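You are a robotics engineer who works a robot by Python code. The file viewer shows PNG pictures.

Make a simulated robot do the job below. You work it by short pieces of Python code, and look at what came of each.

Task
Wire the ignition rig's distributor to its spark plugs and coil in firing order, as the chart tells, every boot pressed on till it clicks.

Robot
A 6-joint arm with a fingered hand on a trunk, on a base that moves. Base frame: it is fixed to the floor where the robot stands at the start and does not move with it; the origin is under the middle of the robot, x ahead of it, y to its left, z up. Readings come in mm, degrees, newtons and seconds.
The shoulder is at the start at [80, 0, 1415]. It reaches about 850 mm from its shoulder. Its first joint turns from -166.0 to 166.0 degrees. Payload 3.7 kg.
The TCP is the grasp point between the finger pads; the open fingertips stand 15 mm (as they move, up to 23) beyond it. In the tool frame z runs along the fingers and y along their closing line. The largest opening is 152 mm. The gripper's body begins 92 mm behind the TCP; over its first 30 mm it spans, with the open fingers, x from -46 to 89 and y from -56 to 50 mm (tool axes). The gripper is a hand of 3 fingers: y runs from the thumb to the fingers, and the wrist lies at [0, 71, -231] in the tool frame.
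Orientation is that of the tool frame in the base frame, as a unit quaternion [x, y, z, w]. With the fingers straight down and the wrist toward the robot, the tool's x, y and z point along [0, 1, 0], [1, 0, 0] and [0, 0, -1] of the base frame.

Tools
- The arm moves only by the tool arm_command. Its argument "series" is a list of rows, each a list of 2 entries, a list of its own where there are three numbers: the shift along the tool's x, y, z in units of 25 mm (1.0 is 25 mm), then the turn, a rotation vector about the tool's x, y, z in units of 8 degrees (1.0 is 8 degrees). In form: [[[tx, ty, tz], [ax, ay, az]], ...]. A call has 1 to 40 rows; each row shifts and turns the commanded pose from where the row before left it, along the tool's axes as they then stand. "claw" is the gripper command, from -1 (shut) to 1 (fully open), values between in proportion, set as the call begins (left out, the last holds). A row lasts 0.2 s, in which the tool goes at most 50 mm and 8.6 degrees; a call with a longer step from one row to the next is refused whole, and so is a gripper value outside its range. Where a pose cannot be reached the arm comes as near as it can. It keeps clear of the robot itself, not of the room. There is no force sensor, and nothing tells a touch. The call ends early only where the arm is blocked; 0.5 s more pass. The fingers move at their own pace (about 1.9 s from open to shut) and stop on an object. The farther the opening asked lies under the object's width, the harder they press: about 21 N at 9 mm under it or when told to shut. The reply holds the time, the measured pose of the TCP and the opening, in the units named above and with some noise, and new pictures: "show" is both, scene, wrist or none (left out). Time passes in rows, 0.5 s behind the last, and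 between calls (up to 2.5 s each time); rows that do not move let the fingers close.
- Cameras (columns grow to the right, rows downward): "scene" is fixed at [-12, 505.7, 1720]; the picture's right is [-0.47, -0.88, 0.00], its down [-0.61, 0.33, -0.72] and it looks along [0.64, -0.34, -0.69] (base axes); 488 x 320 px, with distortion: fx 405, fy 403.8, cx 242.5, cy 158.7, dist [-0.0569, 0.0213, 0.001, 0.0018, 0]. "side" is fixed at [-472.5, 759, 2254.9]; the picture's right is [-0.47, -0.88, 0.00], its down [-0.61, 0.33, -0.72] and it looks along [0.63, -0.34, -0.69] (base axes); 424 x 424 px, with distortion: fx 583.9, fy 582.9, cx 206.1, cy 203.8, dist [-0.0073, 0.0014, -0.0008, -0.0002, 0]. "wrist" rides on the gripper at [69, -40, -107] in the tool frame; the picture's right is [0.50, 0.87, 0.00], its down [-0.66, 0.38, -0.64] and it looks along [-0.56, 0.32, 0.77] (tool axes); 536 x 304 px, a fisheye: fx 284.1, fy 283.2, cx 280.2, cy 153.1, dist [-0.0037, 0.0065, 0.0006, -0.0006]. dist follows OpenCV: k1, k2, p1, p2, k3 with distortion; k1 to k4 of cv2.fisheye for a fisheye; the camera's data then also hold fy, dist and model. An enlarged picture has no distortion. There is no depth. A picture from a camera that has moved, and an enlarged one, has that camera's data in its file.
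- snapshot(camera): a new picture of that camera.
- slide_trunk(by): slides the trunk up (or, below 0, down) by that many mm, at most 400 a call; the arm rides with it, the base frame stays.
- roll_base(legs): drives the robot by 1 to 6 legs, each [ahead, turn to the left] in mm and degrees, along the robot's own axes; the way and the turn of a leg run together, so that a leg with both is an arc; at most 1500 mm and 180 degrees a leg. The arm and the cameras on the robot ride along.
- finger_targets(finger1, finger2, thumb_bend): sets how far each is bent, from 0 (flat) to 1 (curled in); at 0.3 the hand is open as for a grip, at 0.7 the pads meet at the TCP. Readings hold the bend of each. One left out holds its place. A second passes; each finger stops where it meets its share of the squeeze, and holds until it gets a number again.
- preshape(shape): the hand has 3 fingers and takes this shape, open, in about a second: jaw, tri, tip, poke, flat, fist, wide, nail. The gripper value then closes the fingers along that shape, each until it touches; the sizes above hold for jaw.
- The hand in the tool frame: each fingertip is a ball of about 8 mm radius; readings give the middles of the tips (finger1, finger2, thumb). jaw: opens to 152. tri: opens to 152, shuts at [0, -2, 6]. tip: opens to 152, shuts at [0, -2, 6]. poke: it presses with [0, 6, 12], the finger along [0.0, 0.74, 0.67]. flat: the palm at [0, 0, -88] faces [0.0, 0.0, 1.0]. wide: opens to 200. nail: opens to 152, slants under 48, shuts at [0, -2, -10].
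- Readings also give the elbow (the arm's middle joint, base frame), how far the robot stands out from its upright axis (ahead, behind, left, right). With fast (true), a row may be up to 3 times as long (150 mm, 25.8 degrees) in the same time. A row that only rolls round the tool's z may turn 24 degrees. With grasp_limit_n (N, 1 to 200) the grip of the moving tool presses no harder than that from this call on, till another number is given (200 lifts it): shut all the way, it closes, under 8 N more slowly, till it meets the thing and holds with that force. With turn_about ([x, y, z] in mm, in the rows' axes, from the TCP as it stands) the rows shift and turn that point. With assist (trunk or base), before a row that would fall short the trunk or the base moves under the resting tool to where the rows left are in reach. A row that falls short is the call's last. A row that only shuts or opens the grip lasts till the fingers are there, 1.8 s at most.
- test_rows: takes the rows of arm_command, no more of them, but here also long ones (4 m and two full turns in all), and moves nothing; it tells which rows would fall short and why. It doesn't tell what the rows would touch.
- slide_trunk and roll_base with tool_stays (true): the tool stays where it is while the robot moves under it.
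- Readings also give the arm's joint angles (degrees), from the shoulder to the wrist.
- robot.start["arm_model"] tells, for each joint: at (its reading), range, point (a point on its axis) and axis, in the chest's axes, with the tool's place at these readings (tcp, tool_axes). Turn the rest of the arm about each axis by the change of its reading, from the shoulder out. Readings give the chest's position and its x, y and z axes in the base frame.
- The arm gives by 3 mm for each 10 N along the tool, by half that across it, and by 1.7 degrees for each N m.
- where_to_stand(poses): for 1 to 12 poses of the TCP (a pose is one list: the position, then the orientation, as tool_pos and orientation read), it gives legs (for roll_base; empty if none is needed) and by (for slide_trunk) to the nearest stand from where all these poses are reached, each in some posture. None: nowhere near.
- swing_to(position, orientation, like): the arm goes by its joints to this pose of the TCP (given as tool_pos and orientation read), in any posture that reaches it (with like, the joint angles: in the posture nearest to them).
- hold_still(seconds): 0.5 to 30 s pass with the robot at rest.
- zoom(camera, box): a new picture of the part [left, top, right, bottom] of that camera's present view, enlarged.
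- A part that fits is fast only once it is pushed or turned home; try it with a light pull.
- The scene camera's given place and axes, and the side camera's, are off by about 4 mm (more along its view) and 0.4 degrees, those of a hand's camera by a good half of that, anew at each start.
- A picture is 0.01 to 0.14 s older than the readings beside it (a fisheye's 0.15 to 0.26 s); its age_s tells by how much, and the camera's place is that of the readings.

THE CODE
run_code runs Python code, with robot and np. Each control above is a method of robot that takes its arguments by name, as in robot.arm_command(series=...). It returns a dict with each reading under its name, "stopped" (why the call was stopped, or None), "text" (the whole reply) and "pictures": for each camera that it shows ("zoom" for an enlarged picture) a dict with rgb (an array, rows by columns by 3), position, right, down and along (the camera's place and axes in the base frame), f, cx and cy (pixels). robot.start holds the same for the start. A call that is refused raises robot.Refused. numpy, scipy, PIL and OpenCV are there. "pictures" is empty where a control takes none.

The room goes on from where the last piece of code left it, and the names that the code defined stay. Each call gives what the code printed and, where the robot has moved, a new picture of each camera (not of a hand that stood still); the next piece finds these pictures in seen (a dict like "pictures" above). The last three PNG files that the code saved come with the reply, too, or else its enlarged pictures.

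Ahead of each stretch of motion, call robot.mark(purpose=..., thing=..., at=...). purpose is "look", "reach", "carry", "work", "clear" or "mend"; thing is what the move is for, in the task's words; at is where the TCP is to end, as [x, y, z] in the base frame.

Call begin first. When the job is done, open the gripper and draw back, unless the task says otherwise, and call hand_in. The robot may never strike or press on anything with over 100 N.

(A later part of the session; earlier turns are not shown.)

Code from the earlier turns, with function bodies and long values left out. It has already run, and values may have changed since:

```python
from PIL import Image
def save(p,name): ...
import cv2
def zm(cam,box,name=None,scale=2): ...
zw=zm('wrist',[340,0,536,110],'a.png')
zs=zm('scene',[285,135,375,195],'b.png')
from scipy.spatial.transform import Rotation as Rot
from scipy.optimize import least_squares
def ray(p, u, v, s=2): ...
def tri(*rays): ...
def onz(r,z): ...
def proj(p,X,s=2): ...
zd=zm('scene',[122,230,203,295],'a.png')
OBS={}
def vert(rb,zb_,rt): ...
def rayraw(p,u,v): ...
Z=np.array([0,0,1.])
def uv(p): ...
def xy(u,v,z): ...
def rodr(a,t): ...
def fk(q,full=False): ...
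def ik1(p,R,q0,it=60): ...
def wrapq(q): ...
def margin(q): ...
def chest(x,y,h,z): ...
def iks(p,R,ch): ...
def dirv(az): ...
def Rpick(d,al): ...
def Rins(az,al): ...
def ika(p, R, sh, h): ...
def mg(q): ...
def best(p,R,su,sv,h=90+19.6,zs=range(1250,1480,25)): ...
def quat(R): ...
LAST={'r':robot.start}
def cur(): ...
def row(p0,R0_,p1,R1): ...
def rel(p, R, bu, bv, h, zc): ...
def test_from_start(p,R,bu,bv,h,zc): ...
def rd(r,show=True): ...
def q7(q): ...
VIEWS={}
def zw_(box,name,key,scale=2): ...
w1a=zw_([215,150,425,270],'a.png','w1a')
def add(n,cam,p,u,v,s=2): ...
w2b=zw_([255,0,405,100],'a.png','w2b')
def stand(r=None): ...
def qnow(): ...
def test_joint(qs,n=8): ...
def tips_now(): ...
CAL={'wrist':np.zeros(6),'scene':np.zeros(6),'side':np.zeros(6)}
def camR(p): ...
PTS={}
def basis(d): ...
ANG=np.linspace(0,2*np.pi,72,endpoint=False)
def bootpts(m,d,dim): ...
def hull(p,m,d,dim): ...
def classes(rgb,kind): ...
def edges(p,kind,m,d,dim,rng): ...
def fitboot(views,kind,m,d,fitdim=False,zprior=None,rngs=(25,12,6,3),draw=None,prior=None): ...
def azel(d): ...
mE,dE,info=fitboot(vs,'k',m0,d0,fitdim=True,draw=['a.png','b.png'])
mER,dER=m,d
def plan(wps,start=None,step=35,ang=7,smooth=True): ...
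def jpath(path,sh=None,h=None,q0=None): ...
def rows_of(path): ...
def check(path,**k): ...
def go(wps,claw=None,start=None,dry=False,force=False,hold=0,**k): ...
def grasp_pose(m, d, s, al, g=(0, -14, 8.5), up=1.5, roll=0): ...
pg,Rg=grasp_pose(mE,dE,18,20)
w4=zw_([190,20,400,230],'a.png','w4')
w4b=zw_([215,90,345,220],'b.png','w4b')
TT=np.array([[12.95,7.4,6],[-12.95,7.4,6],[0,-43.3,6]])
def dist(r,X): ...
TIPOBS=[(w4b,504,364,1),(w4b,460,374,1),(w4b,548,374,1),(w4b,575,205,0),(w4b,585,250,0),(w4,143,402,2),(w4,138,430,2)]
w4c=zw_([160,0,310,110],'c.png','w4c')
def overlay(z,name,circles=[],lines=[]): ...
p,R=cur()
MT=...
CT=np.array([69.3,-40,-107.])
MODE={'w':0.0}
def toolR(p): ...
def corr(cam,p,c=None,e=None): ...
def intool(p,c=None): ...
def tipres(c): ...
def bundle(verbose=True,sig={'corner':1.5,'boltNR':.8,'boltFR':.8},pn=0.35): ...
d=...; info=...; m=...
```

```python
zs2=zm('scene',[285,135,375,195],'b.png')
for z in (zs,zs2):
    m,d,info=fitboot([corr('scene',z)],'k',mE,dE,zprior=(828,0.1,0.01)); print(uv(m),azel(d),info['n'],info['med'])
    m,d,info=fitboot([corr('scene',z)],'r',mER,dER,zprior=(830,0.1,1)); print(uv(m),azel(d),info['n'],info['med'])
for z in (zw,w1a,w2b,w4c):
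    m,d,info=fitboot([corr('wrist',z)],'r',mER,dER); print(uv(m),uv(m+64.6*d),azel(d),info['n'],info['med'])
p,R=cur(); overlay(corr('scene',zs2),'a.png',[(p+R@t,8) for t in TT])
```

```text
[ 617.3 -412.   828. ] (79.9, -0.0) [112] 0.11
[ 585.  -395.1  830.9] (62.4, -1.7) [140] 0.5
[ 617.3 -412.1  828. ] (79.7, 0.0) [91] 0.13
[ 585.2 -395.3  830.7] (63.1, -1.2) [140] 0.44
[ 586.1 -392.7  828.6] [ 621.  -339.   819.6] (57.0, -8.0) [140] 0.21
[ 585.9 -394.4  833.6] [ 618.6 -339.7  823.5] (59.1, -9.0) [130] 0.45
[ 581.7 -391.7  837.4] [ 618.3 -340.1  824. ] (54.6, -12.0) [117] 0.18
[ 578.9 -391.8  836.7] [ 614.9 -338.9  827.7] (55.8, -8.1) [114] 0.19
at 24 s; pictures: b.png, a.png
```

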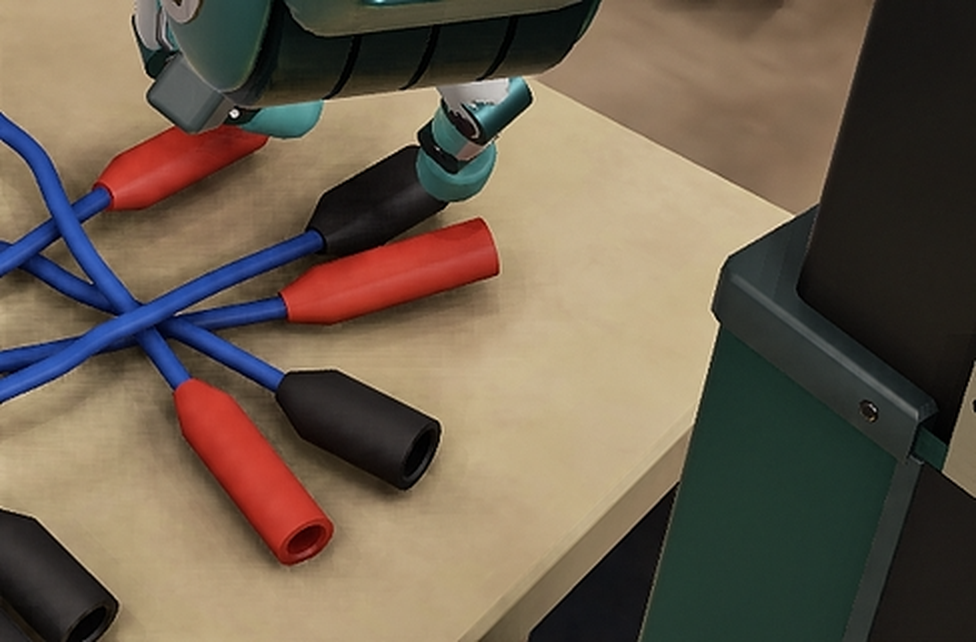

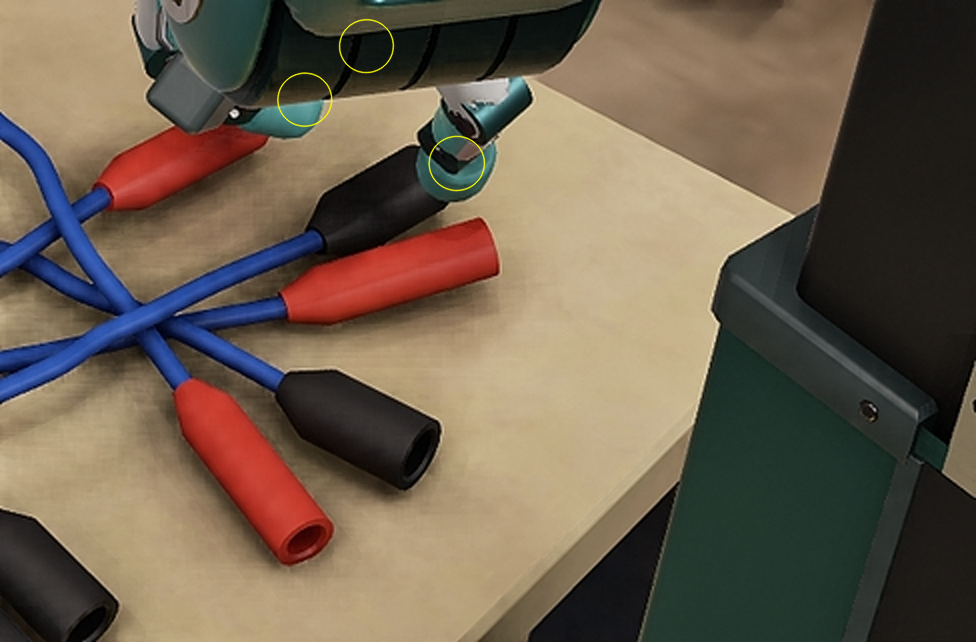

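```python
def onplane(r,n,c): o,d=r; return o+d*(c-o@n)/(d@n)
er=np.array([np.cos(np.pi/6),np.sin(np.pi/6),0]); et=np.array([np.sin(np.pi/6),-np.cos(np.pi/6),0])
for n,z,q,off in [('distal pin r15',w4,(685,453),9.5),('middle pin r15',w4,(960,585),11),('distal pin open',zw,(400,653),9.5),('middle pin open',zw,(464,857),11)]:
    X=onplane(ray(intool(z),*q),et,off); print(n,round(X@er,1),round(X[2],1))
W=intool(seen['wrist'])
for n,q,off in [('prox a',(412,200),0),('prox b',(418,270),0),('base',(420,295),0)]:
    X=onplane(rayraw(W,*q),et,off); print(n,round(X@er,1),round(X[2],1))
X=onplane(ray(intool(w4c),172,818),np.array([1,0,0.]),9.5); print('thumb distal',X)
X=onplane(rayraw(W,95,118),np.array([1,0,0.]),11); print('thumb middle',X)
for n in ('T1','T2','T3','T4','TC','P1','P2','P3','P4','coil'): print(n,uv(PTS[n]))
z=corr('scene',zd)
print('collar',vert(ray(z,546,247),PTS['T1'][2],ray(z,560,292)),'cap centre',vert(ray(z,441,126),PTS['TC'][2],ray(z,467,218)),'C collar',vert(ray(z,441,126),PTS['TC'][2],ray(z,455,178)))
```

```text
distal pin r15 31.9 -10.3
middle pin r15 46.8 -42.9
distal pin open 80.4 -17.9
middle pin open 68.9 -51.8
prox a 45.6 -62.3
prox b 41.1 -83.1
base 40.0 -89.5
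thumb distal [  9.5 -50.4 -16.9]
thumb middle [ 11.  -66.6 -49.1]
T1 [625.4 223.8 937.1]
T2 [659.3 189.6 938.4]
T3 [659.8 259.  937.3]
T4 [694.3 224.4 937.9]
TC [659.3 224.5 953.2]
P1 [831.7 349.9 957.4]
P2 [830.9 265.6 958.7]
P3 [829.7 181.7 960.9]
P4 [833.   94.5 956.2]
coil [653.8  21.7 957.2]
collar (array([514. , 420.6, 937.1]), array([513.9, 419.8, 917.6])) cap centre (array([545.8, 432.6, 953.2]), array([545.7, 432.1, 914.7])) C collar (array([545.8, 432.6, 953.2]), array([545.7, 432.5, 931.8]))
at 24 s; pictures: none, as the robot has not moved
```

```python
ZT=817.5
mE,dE,info=fitboot([corr('wrist',w4c)],'k',mE,dE); print(uv(mE),azel(dE))
pg,Rg=grasp_pose(mE,dE,24,33,g=(0,-16.5,6),up=2.6)
print(uv(pg),[uv(pg+Rg@np.array(t)).round(1).tolist() for t in [(8.7,5,6),(-8.7,5,6),(0,-38.5,6)]])
wp=[(pg-dE*24+Z*14,Rg,15),(pg-dE*17+Z*2,Rg,8),(pg+Z*1.0,Rg,7)]
robot.mark(purpose='reach',thing='black boot of the first lead',at=pg.tolist())
path=go(wp,dry=True)
if path is not None:
    rd(robot.finger_targets(finger1=0.693,finger2=0.693,thumb_bend=0.543))
    go(wp)
    w5=zw_([160,20,360,200],'a.png','w5'); zs3=zm('scene',[285,135,375,195],'b.png')
```

```text
[ 613.7 -412.3  829.1] (79.3, 0.1)
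[ 635.  -388.6  836.8] [[640.6, -385.6, 827.0], [637.9, -399.9, 836.5], [596.5, -384.6, 831.8]]
rows 7 nan 0 min [ 110.   30.   41.  -41. -113.  -26.] max [ 116.   32.   53.  -35. -103.   -9.] end [ 110.   30.   44.  -40. -105.   -9.] maxstep 7.0
t 24.8 stop None pos [733.0, -156.5, 870.2] uv [ 638.  -393.3  870.2] q [116.1, 32.0, 0.0, 53.9, -34.5, -113.4, -26.4] bend [0.69, 0.69, 0.54] tips [[8.2, 4.9, 6.1], [-9.0, 5.2, 5.7], [0.4, -39.0, 6.3]] w 30.1 chest [355.7, -0.9, 1413.4] base [356.3, -3.6, 97.8]
rows 7 nan 0 min [ 110.   30.   42.  -41. -113.  -26.] max [ 116.   32.   53.  -35. -103.   -9.] end [ 110.   30.   44.  -40. -105.   -9.] maxstep 7.0
t 26.7 stop None pos [730.5, -153.8, 838.9] uv [ 636.6 -389.9  838.9] q [110.2, 30.7, 0.0, 43.0, -40.2, -104.3, -8.4] bend [0.7, 0.69, 0.54] tips [[7.6, 4.5, 5.4], [-9.0, 5.2, 5.7], [-0.6, -37.8, 6.0]] w 28.2 chest [355.5, -0.8, 1413.4] base [356.3, -3.6, 97.8]
   err uv [1.63, -1.33, 1.11] rot(tool) [-0.15, -0.2, -0.3]
at 27 s; pictures: scene, wrist, side, a.png, b.png
```

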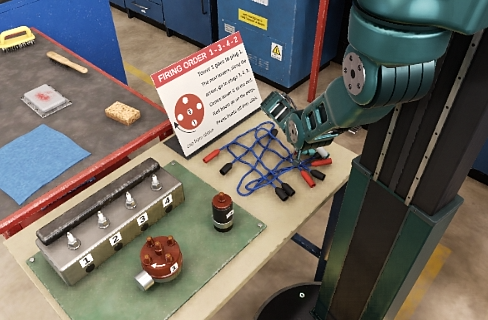

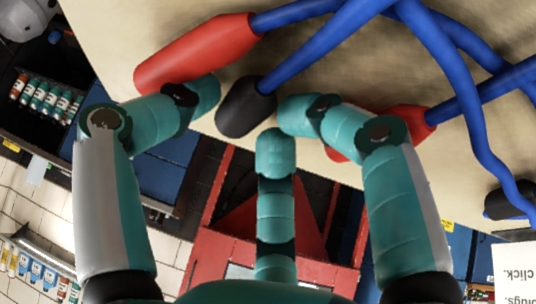

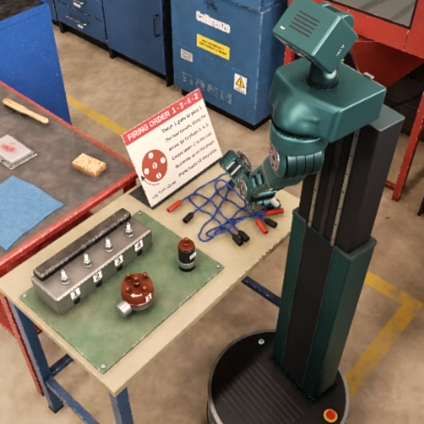

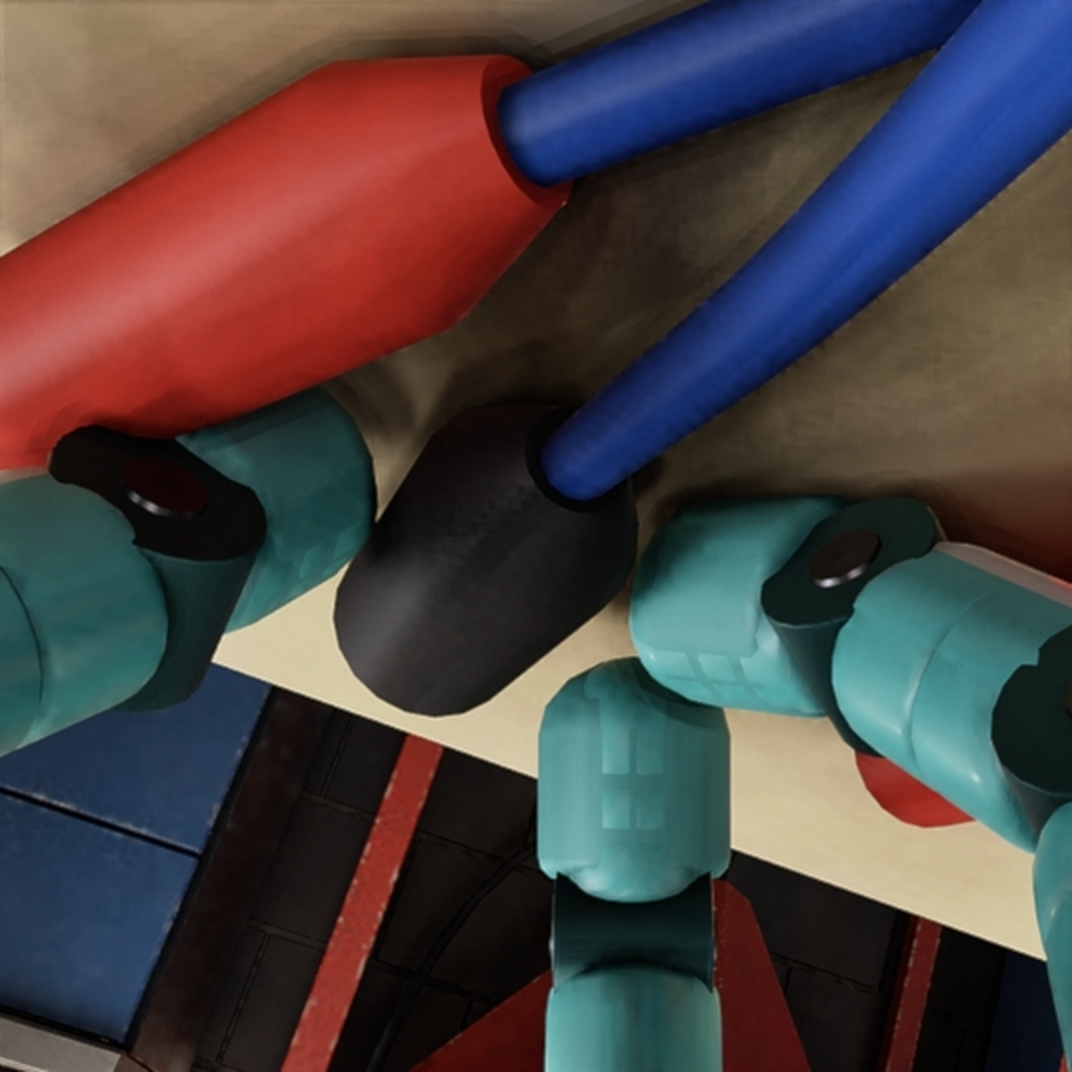

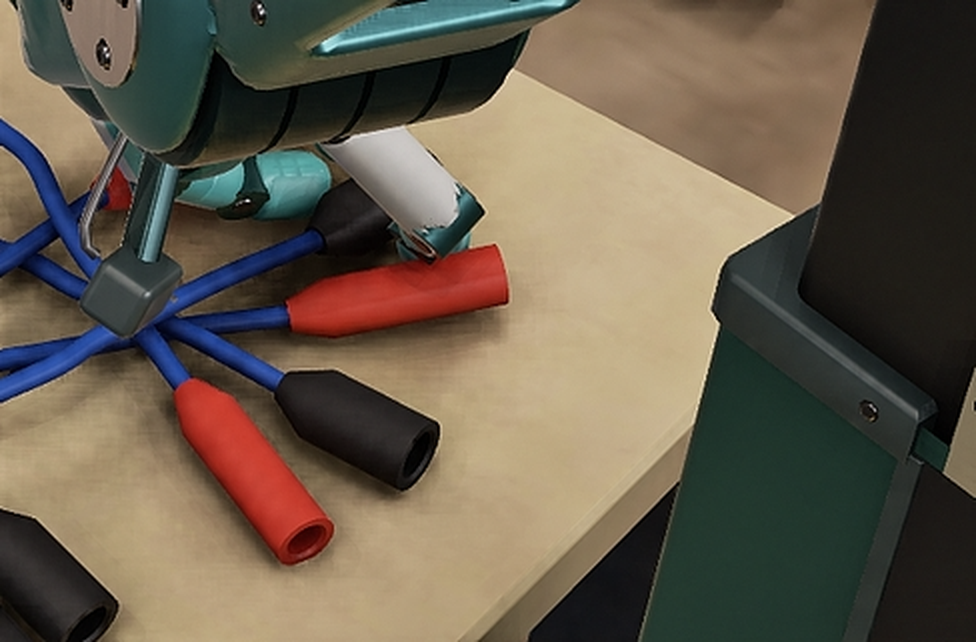

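```python
def boot_in_tool(z,kind,m,d,draw=None,**k):
    m,d,info=fitboot([intool(z)],kind,m,d,draw=[draw] if draw else None,**k); return m,d,info
def rel_tips(m,d,tips):
    out=[]
    for t in np.array(tips):
        w=t-m; s=w@d; e=w-s*d; n=np.cross(d,[0,1.,0]); n/=np.linalg.norm(n)  # n: away from the palm
        out.append([round(float(x),1) for x in (s,np.linalg.norm(e),e@n)])
    return out
p,R=cur()
m,d,info=boot_in_tool(w5,'k',R.T@(mE-p),R.T@dE,'a.png'); print(m,d.round(3).tolist(),info,'world',uv(p+R@m),azel(R@d))
print('tips: station, distance, depth',rel_tips(m,d,LAST['r']['fingertips']))
```

```text
[-17.1 -17.9  21.1] [0.836, 0.006, -0.549] {'n': [88], 'med': 0.1, 'dim': array([11.2, 34.3, 46.5,  4.8])} world [ 614.3 -412.2  830.6] (79.3, 0.2)
tips: station, distance, depth [[29.5, 22.2, 0.4], [15.4, 24.5, -8.4], [22.0, 20.4, -3.6]]
at 27 s; pictures: a.png
```

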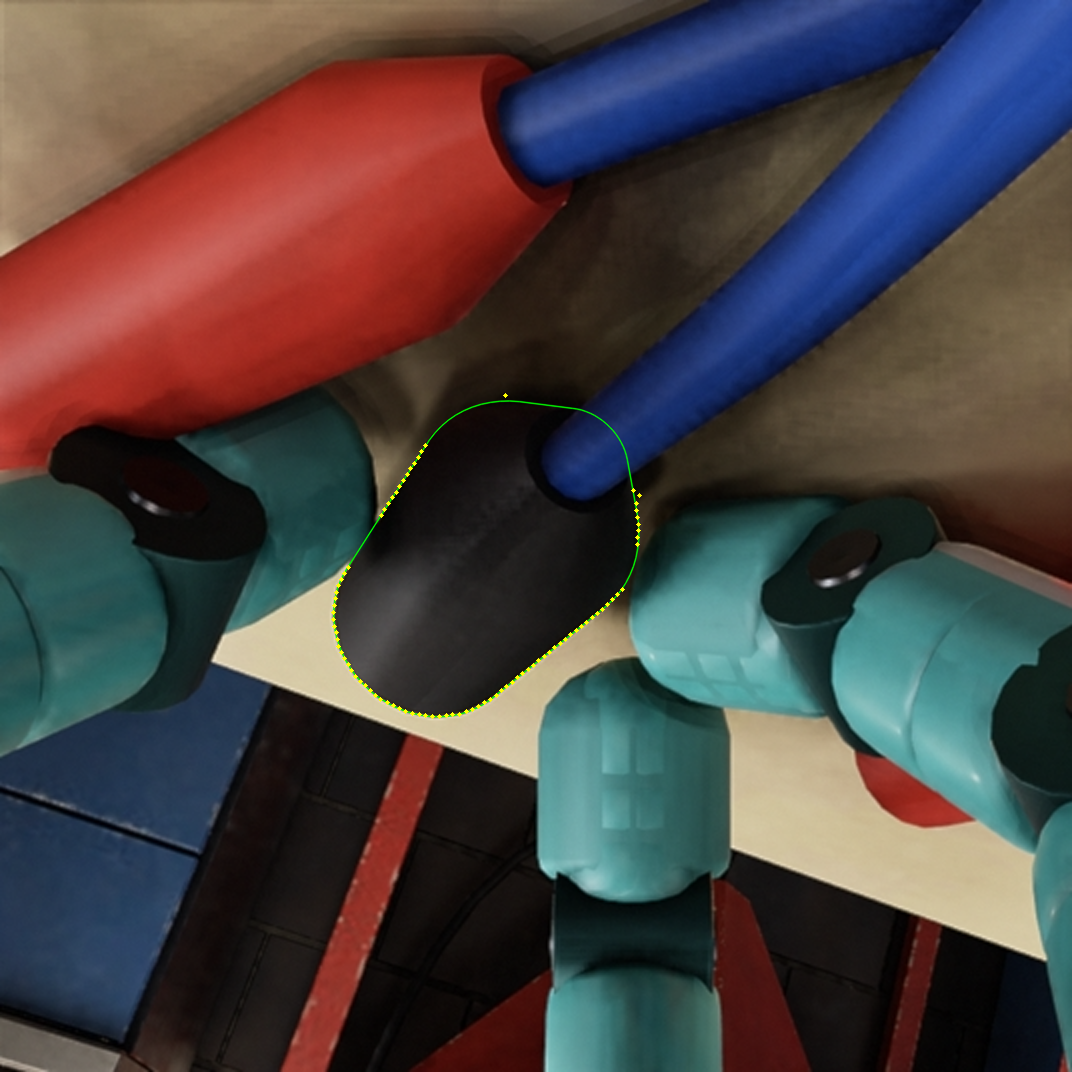

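```python
rd(robot.finger_targets(thumb_bend=0.72))
w6=zw_([160,20,360,200],'b.png','w6')
m,d,info=boot_in_tool(w6,'k',m,d,'a.png'); p,R=cur(); print(m,d.round(3).tolist(),info,'world',uv(p+R@m),azel(R@d))
print('tips: station, distance, depth',rel_tips(m,d,LAST['r']['fingertips']))
```

```text
t 28.8 stop None pos [729.9, -152.0, 839.7] uv [ 636.6 -388.   839.7] q [110.1, 30.6, 0.0, 43.5, -40.3, -104.8, -8.7] bend [0.68, 0.68, 0.66] tips [[9.9, 6.3, 8.0], [-10.4, 6.2, 6.8], [0.9, -25.3, 10.6]] w 18.4 chest [355.0, -0.6, 1414.2] base [356.3, -3.5, 97.8]
[-10.4  -9.6  13.2] [0.791, -0.416, -0.449] {'n': [33], 'med': 0.33, 'dim': array([11.2, 34.3, 46.5,  4.8])} world [ 624.3 -401.9  834.3] (104.1, -3.1)
tips: station, distance, depth [[11.8, 23.5, 5.5], [-3.7, 16.6, -5.6], [16.6, 10.2, 3.3]]
at 29 s; pictures: scene, wrist, side, b.png, a.png
```

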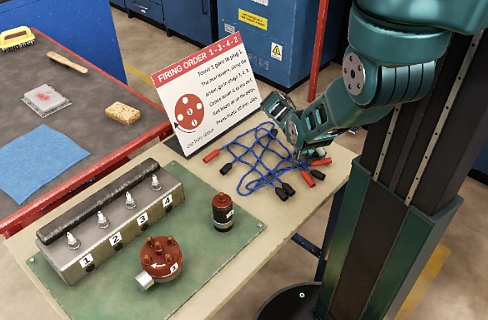

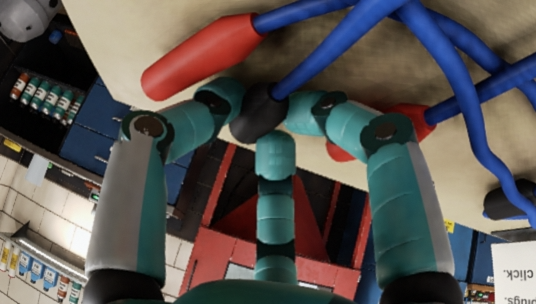

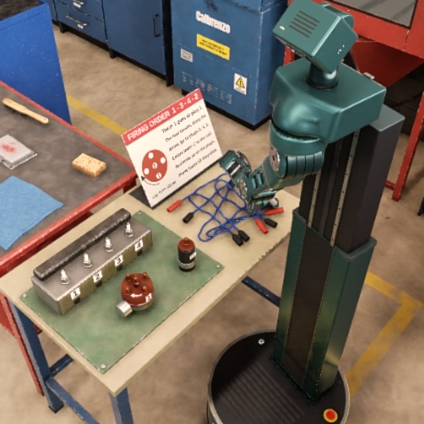

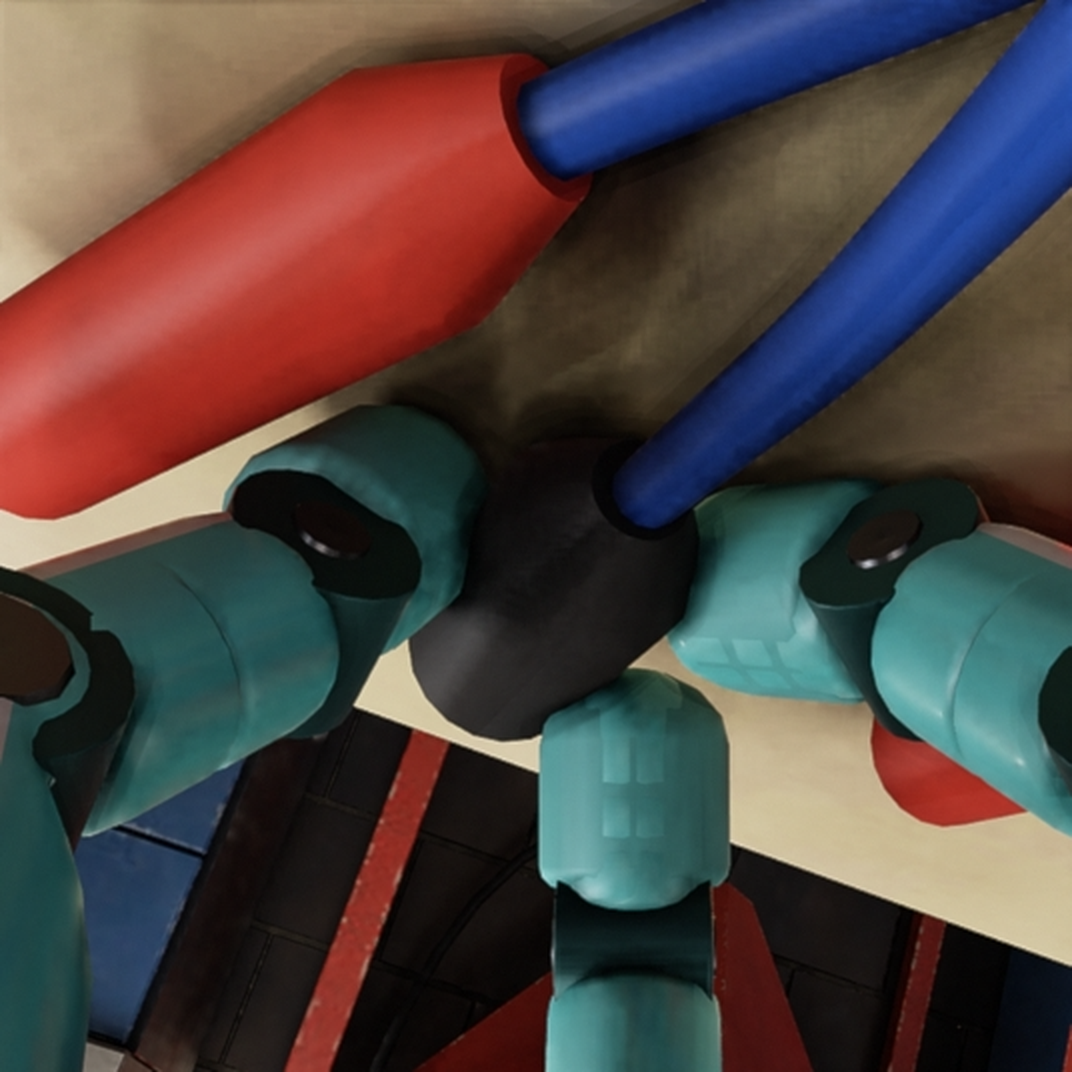

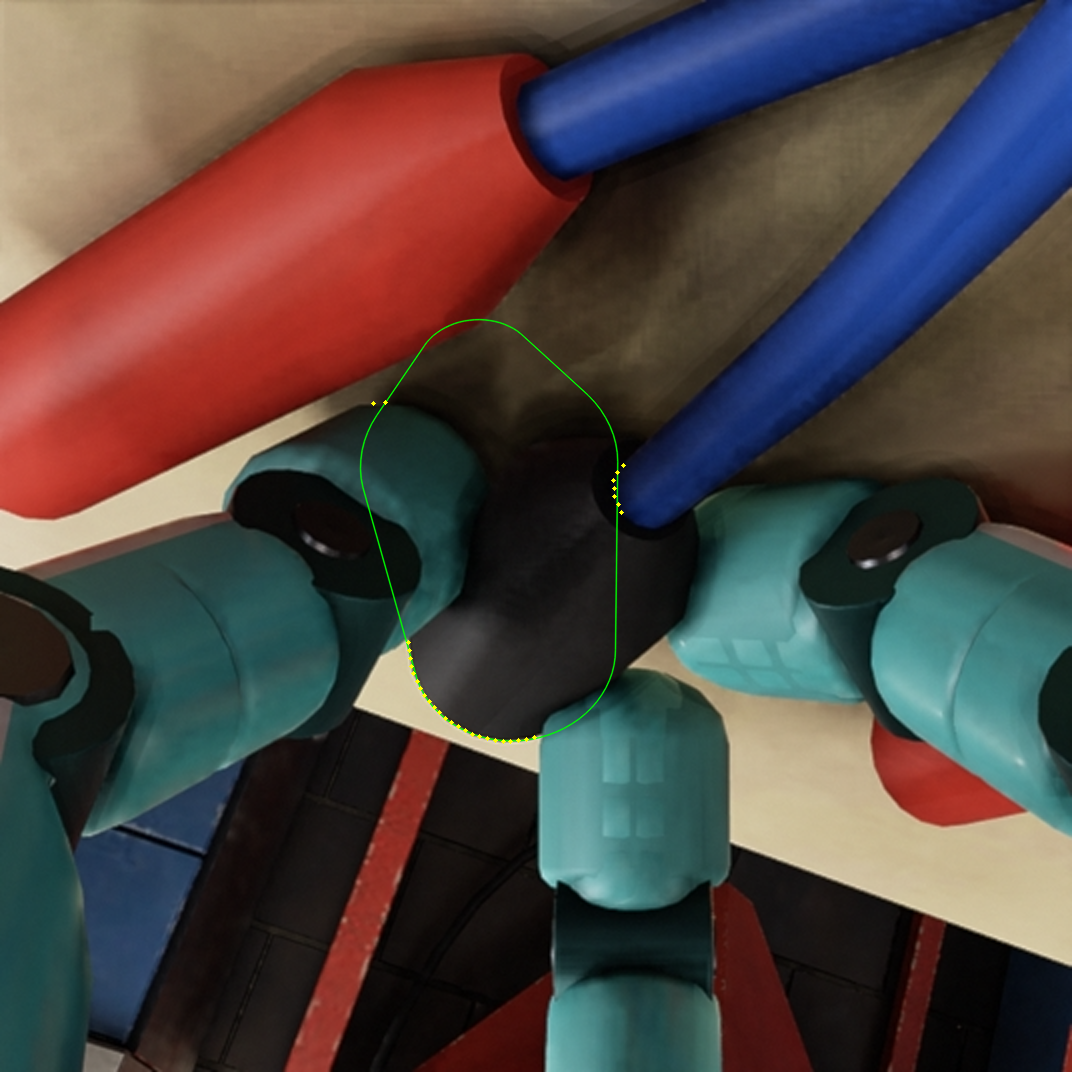

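```python
p,R=cur()
def rz(a): return rodr(Z,np.radians(a))
robot.mark(purpose='carry',thing='black boot of the first lead',at=(PTS['T4']+Z*5).tolist())
go([(p+Z*25,rz(4)@R,14),(p+xy(15,25,80),rz(25)@R,25),(p+xy(50,110,160),rz(55)@R,35)])
w7=zw_([160,20,360,200],'b.png','w7')
m,d,info=boot_in_tool(w7,'k',[-17.5,-10.5,21],[0.836,0.0,-0.549],'a.png',rngs=(14,8,4,3)); p,R=cur(); print(m,d.round(3).tolist(),info,'world',uv(p+R@m),azel(R@d))
print('tips: station, distance, depth',rel_tips(m,d,LAST['r']['fingertips']))
z=zm('scene',[195,100,345,210],'c.png')
```

```text
rows 10 nan 0 min [  96.    7.   43.  -53. -110.  -74.] max [ 110.   31.  116.  -40. -105.   -9.] end [  96.    7.  116.  -53. -107.  -74.] maxstep 10.0
t 31.3 stop None pos [739.4, -31.9, 997.9] uv [ 685.9 -278.1  997.9] q [96.0, 6.7, 0.0, 116.2, -53.2, -106.8, -74.2] bend [0.68, 0.68, 0.66] tips [[9.6, 6.3, 6.4], [-10.2, 6.3, 5.9], [0.9, -25.3, 10.6]] w 18.5 chest [355.6, -1.9, 1413.6] base [356.3, -3.6, 97.8]
   err uv [-0.76, -0.05, -1.8] rot(tool) [0.2, 0.18, -0.14]
[-18.5  -8.6  23.7] [0.851, -0.041, -0.523] {'n': [52], 'med': 0.15, 'dim': array([11.2, 34.3, 46.5,  4.8])} world [ 699.6 -304.4  988.1] (136.9, -1.3)
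tips: station, distance, depth [[32.3, 16.2, -0.0], [15.8, 18.9, -10.8], [24.1, 15.8, -1.0]]
at 31 s; pictures: scene, wrist, side, b.png, a.png, c.png
```

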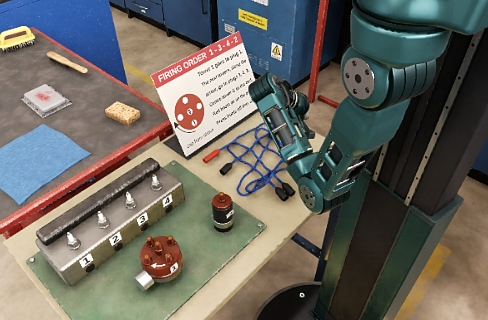

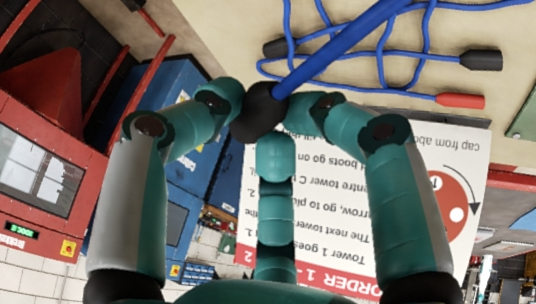

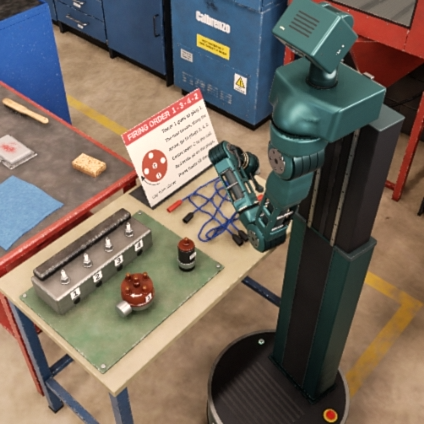

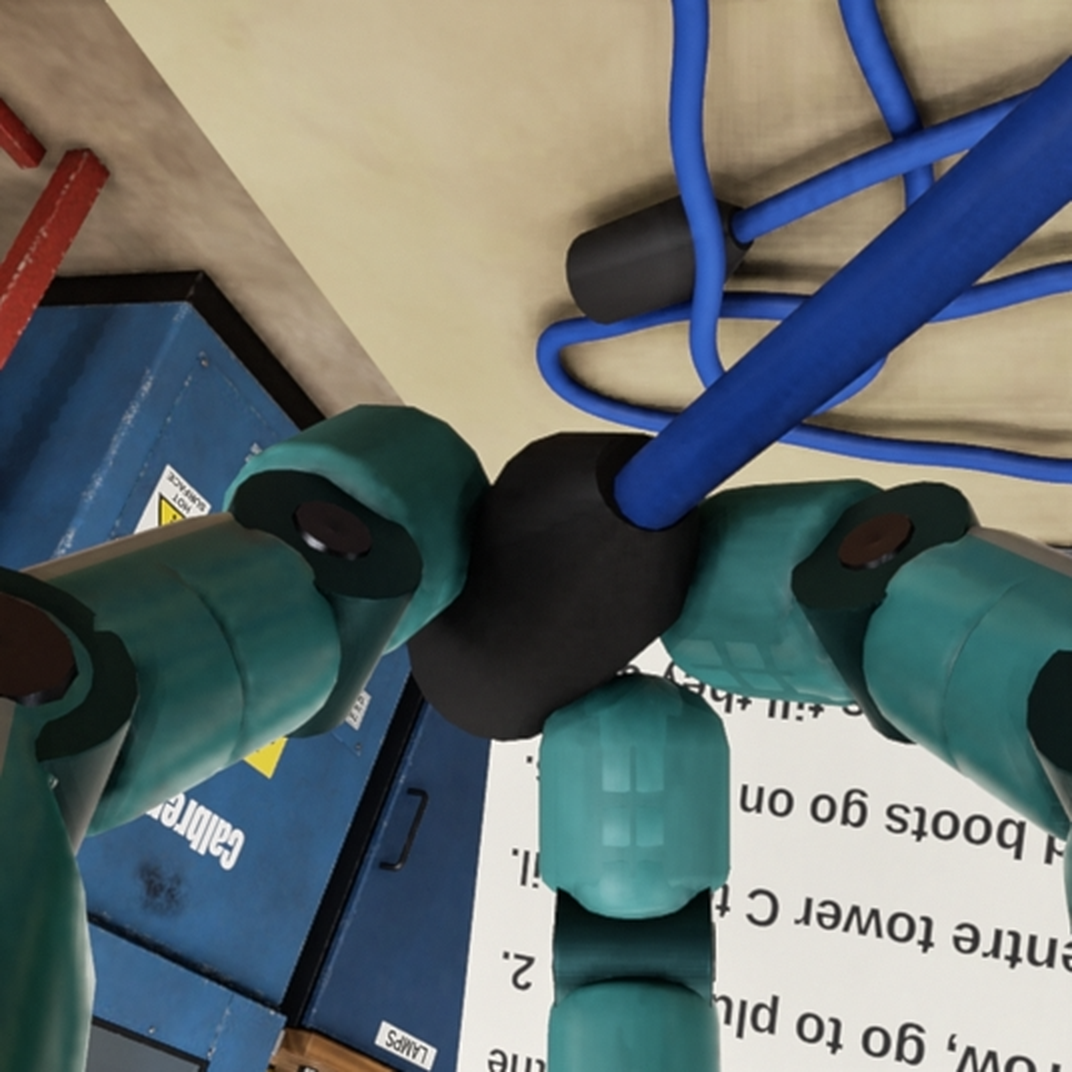

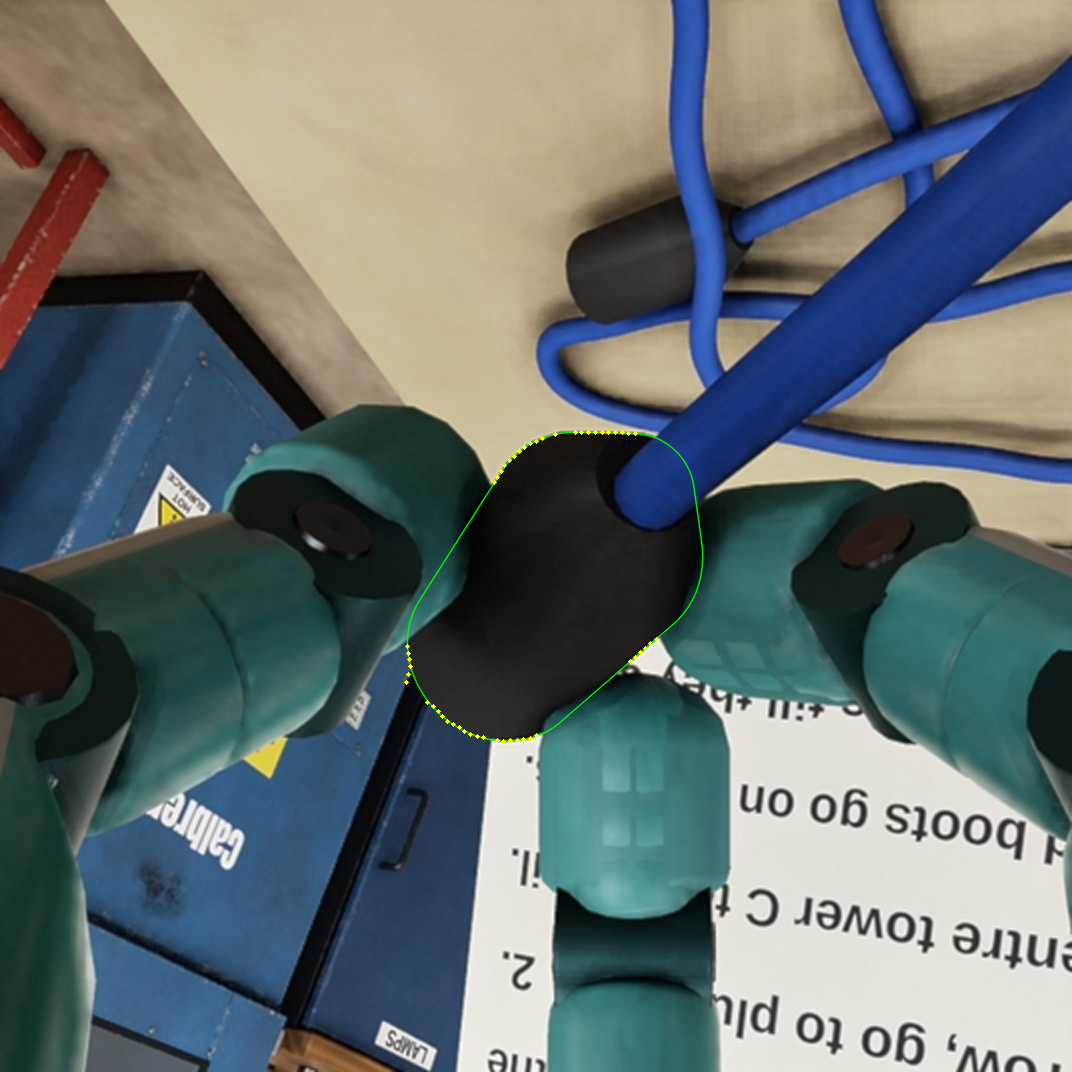

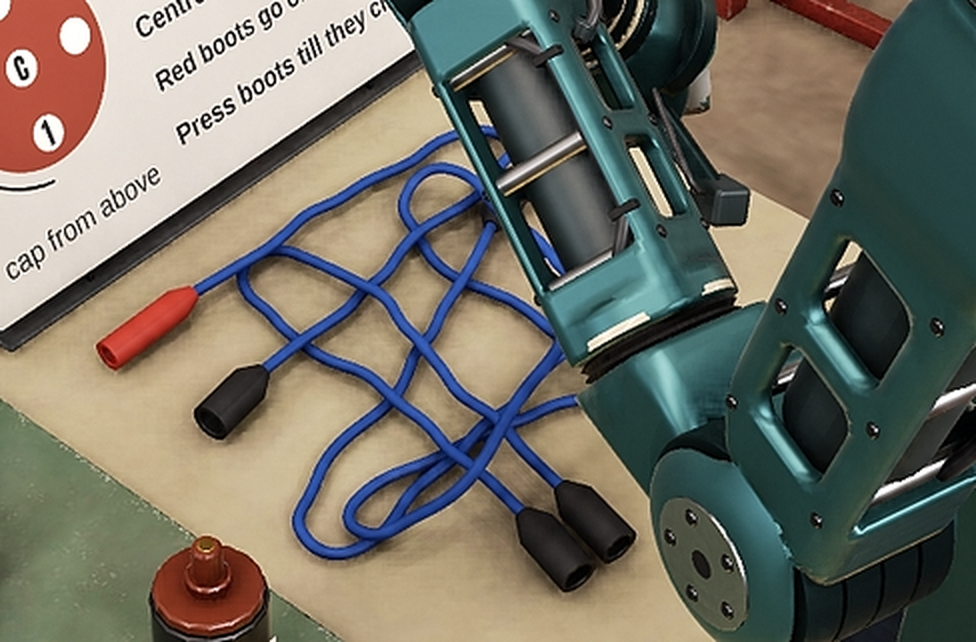

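```python
HB={'m':m,'d':d,'kind':'k'}
def ins_pose(mouth,az,hb=None,axis=Z):
    hb=hb or HB; d=hb['d']; f=np.array([0,0,1.])-d*d[2]; f/=np.linalg.norm(f)
    h=dirv(az); h=h-axis*(h@axis); h/=np.linalg.norm(h)
    R=np.stack([axis,h,np.cross(axis,h)],1)@np.stack([d,f,np.cross(d,f)],1).T
    return mouth-R@hb['m'],R
def finger_chain(t):
    r=np.hypot(t[0],t[1]); e=np.array([t[0],t[1],0])/r; k=(r-15)/28.
    J=[(r,t[2]),(32+18.4*k,-10.4-6.6*k),(47+19*k,-43-6*k),(40,-90)]
    return [e*a+np.array([0,0,b]) for a,b in J]
def hand_spheres(tips):
    S=[]
    for t in tips:
        c=finger_chain(np.array(t,float))
        for i,(ra,rb) in enumerate([(8.5,10),(10,11),(11,12)]):
            for s in np.linspace(0,1,6): S.append((c[i]*(1-s)+c[i+1]*s,(10 if (i==0 and s>0.1) else ra*(1-s)+rb*s)))
    S+= [(np.array([0,0,-125.]),50),(np.array([76,-44,-115.]),18),(np.array([0,30,-180.]),42),(np.array([0,71,-231.]),55)]
    return np.array([s[0] for s in S]),np.array([s[1] for s in S])
def dcyl(X,c,r,z0,z1):
    a=np.linalg.norm(X[:,:2]-c[:2],axis=1)-r; b=np.maximum(z0-X[:,2],X[:,2]-z1)
    return np.where((a>0)&(b>0),np.hypot(a,b),np.maximum(a,b))
def dbox(X,lo,hi):
    q=np.maximum(np.array(lo)-uv(X),uv(X)-np.array(hi)); return np.linalg.norm(np.maximum(q,0),axis=1)+np.minimum(q.max(1),0)
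BOOTED=set()
def clear(p,R,tips,skip=()):
    X,r=hand_spheres(tips); X=p+X@R.T; o={}
    zt=np.mean([PTS[k][2] for k in('T1','T2','T3','T4')])
    o['cap']=dcyl(X,PTS['TC'],47,820,zt-22.5)
    for k in ('T1','T2','T3','T4','TC','coil'):
        if k in skip: continue
        o[k]=dcyl(X,PTS[k],11.3,820,PTS[k][2]+20) if k in BOOTED else np.minimum(dcyl(X,PTS[k],7.7,820,PTS[k][2]),dcyl(X,PTS[k],11,820,PTS[k][2]-20))
    for k in ('P1','P2','P3','P4'):
        if k not in skip: o[k]=dcyl(X,PTS[k],9.2 if k in BOOTED else 6,820,PTS[k][2]+(32 if k in BOOTED else 0))
    o['can']=dcyl(X,PTS['coil'],29,820,PTS['coil'][2]-27)
    o['block']=dbox(X,[785,45,820],[930,400,905]); o['cover']=dbox(X,[865,50,820],[920,395,935]); o['table']=X[:,2]-ZT
    o={k:round(float((v-r).min()),1) for k,v in o.items()}; return dict(sorted(o.items(),key=lambda t:t[1])[:4])
tips=LAST['r']['fingertips']
for az in (-120,-130,-140):
    p,R=ins_pose(PTS['T4']-Z*20,az); print(az,clear(p,R,tips,('T4',)))
    for zc in (1414,1370,1330):
        print('   ',zc,[[q.round().astype(int).tolist() for q in ika(p+Z*dz,R,xy(328,250,zc),111.6)[:1]] for dz in (0,50)])
```

```text
-120 {'cap': 3.7, 'TC': 4.9, 'T3': 11.4, 'T2': 33.7}
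    1414 [[[66, 28, 55, -66, -99, -146]], [[66, 26, 69, -69, -103, -157]]]
    1370 [[[66, 26, 68, -68, -103, -156]], [[66, 27, 78, -71, -106, -166]]]
    1330 [[[66, 26, 76, -70, -106, -164]], [[66, 28, 84, -73, -109, -174]]]
-130 {'cap': 4.8, 'TC': 7.9, 'T3': 15.9, 'T2': 36.4}
    1414 [[[69, 37, 39, -63, -102, -136]], [[69, 33, 57, -67, -108, -149]]]
    1370 [[[69, 33, 56, -67, -107, -148]], [[69, 33, 68, -70, -111, -159]]]
    1330 [[[69, 33, 66, -69, -111, -157]], [[69, 33, 75, -73, -114, -167]]]
-140 {'cap': 5.8, 'TC': 11.0, 'T3': 18.8, 'P2': 30.5}
    1414 [[], [[72, 41, 43, -63, -111, -140]]]
    1370 [[[72, 41, 41, -63, -110, -138]], [[72, 39, 56, -68, -116, -151]]]
    1330 [[[72, 39, 54, -67, -115, -149]], [[72, 39, 64, -72, -119, -160]]]
at 31 s; pictures: none, as the robot has not moved
```

```python
p,R=cur()
r=go([(xy(795,-140,1045),rz(22)@R,35)])
if r:
    r=rd(robot.roll_base(legs=[[60,14],[230,0]]))
    z=zm('scene',[150,110,330,260],'a.png'); z=zm('side',[100,150,290,300],'b.png')
```

```text
rows 6 nan 0 min [  75.    7.  112.  -55. -110.  -80.] max [  96.   17.  116.  -53. -107.  -74.] end [  75.   17.  112.  -54. -110.  -80.] maxstep 4.0
t 33.0 stop None pos [793.9, 134.8, 1045.5] uv [ 793.1 -139.3 1045.5] q [75.2, 17.0, 0.0, 113.2, -54.6, -110.2, -80.8] bend [0.68, 0.69, 0.66] tips [[9.6, 6.3, 6.4], [-10.1, 6.0, 4.7], [0.9, -25.3, 10.6]] w 18.7 chest [355.9, -2.3, 1413.6] base [356.3, -3.6, 97.8]
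   err uv [-1.88, 0.67, 0.5] rot(tool) [-0.21, -0.29, -0.13]
t 36.4 stop None pos [649.5, 504.1, 1047.3] uv [ 781.   257.  1047.3] q [75.2, 17.1, 0.0, 113.4, -54.5, -110.4, -80.9] bend [0.69, 0.7, 0.69] tips [[8.8, 4.8, 6.3], [-7.9, 5.3, 6.6], [-0.3, -11.6, 7.1]] w 3.2 chest [257.6, 266.6, 1412.6] base [257.7, 272.3, 111.5]
at 37 s; pictures: scene, wrist, side, a.png, b.png
```

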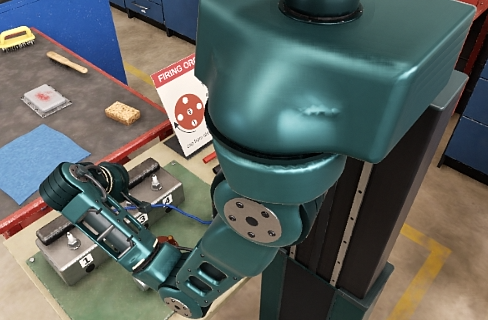

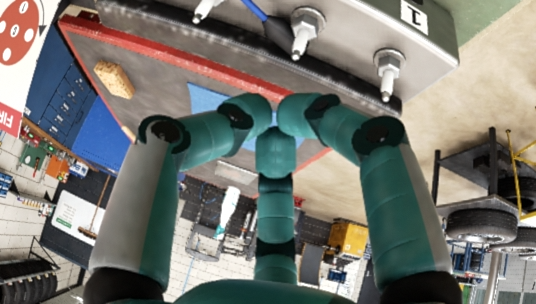

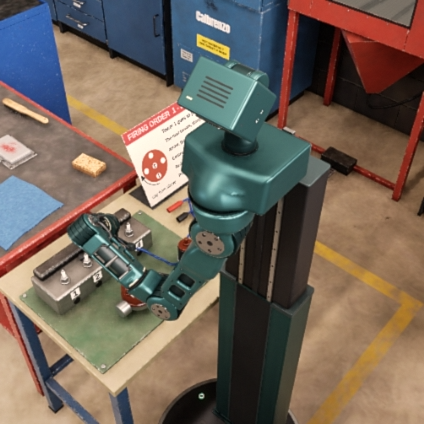

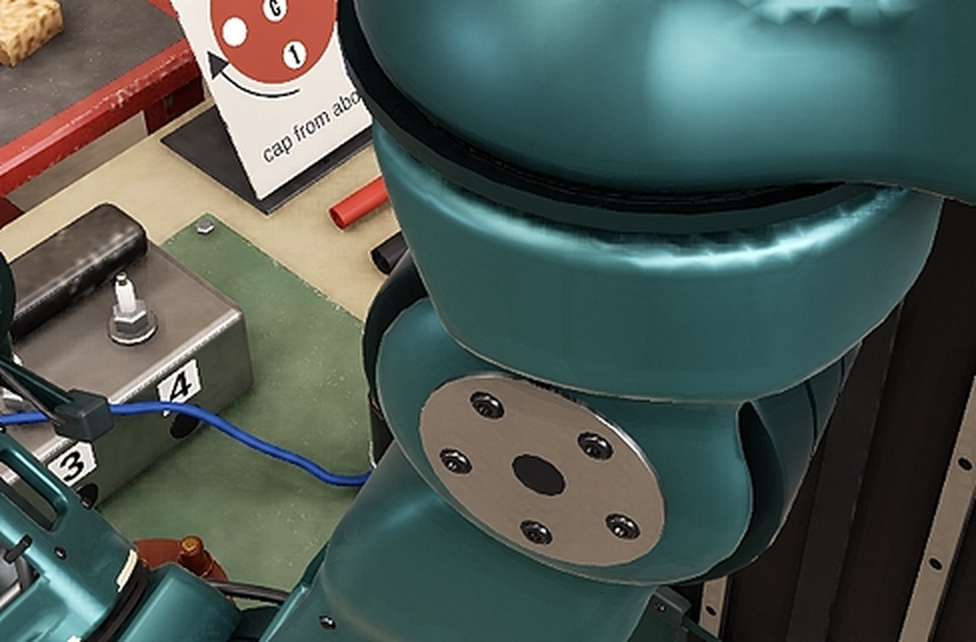

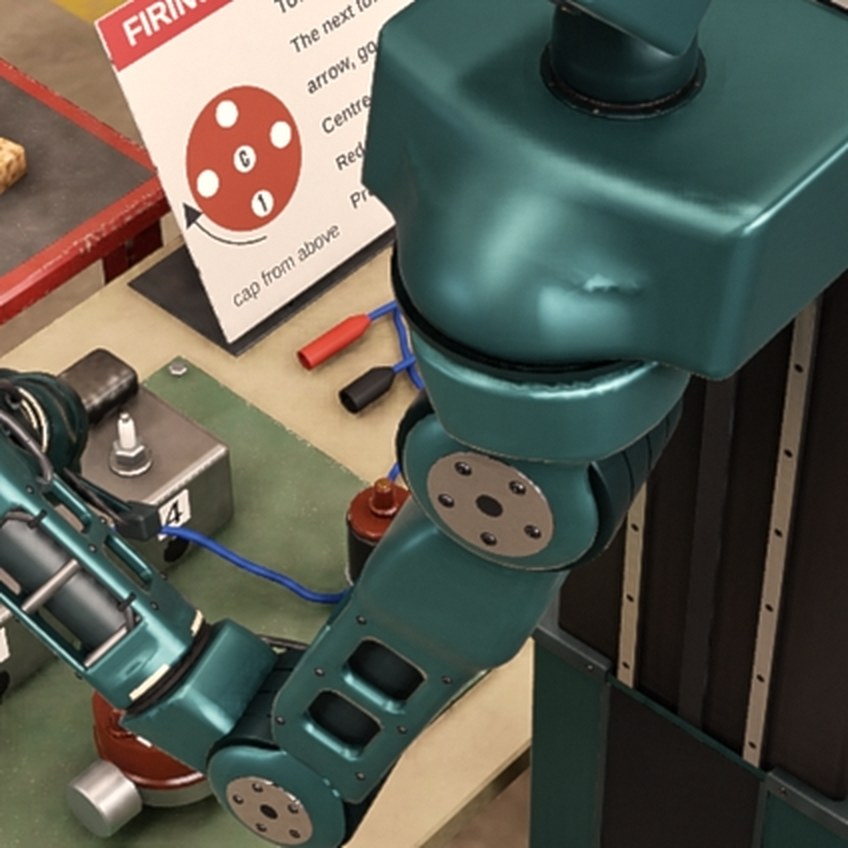

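```python
w8=zw_([180,0,340,100],'a.png','w8')
w8b=zw_([300,0,470,120],'b.png','w8b')
z=zm('side',[135,215,206,286],'c.png')
c=corr('side',z); print(proj(c,np.array([PTS['coil'][0],PTS['coil'][1],823])), proj(c,PTS['coil']))
```

```text
[618.8 618.9] [607.4 277.1]
at 37 s; pictures: a.png, b.png, c.png
```

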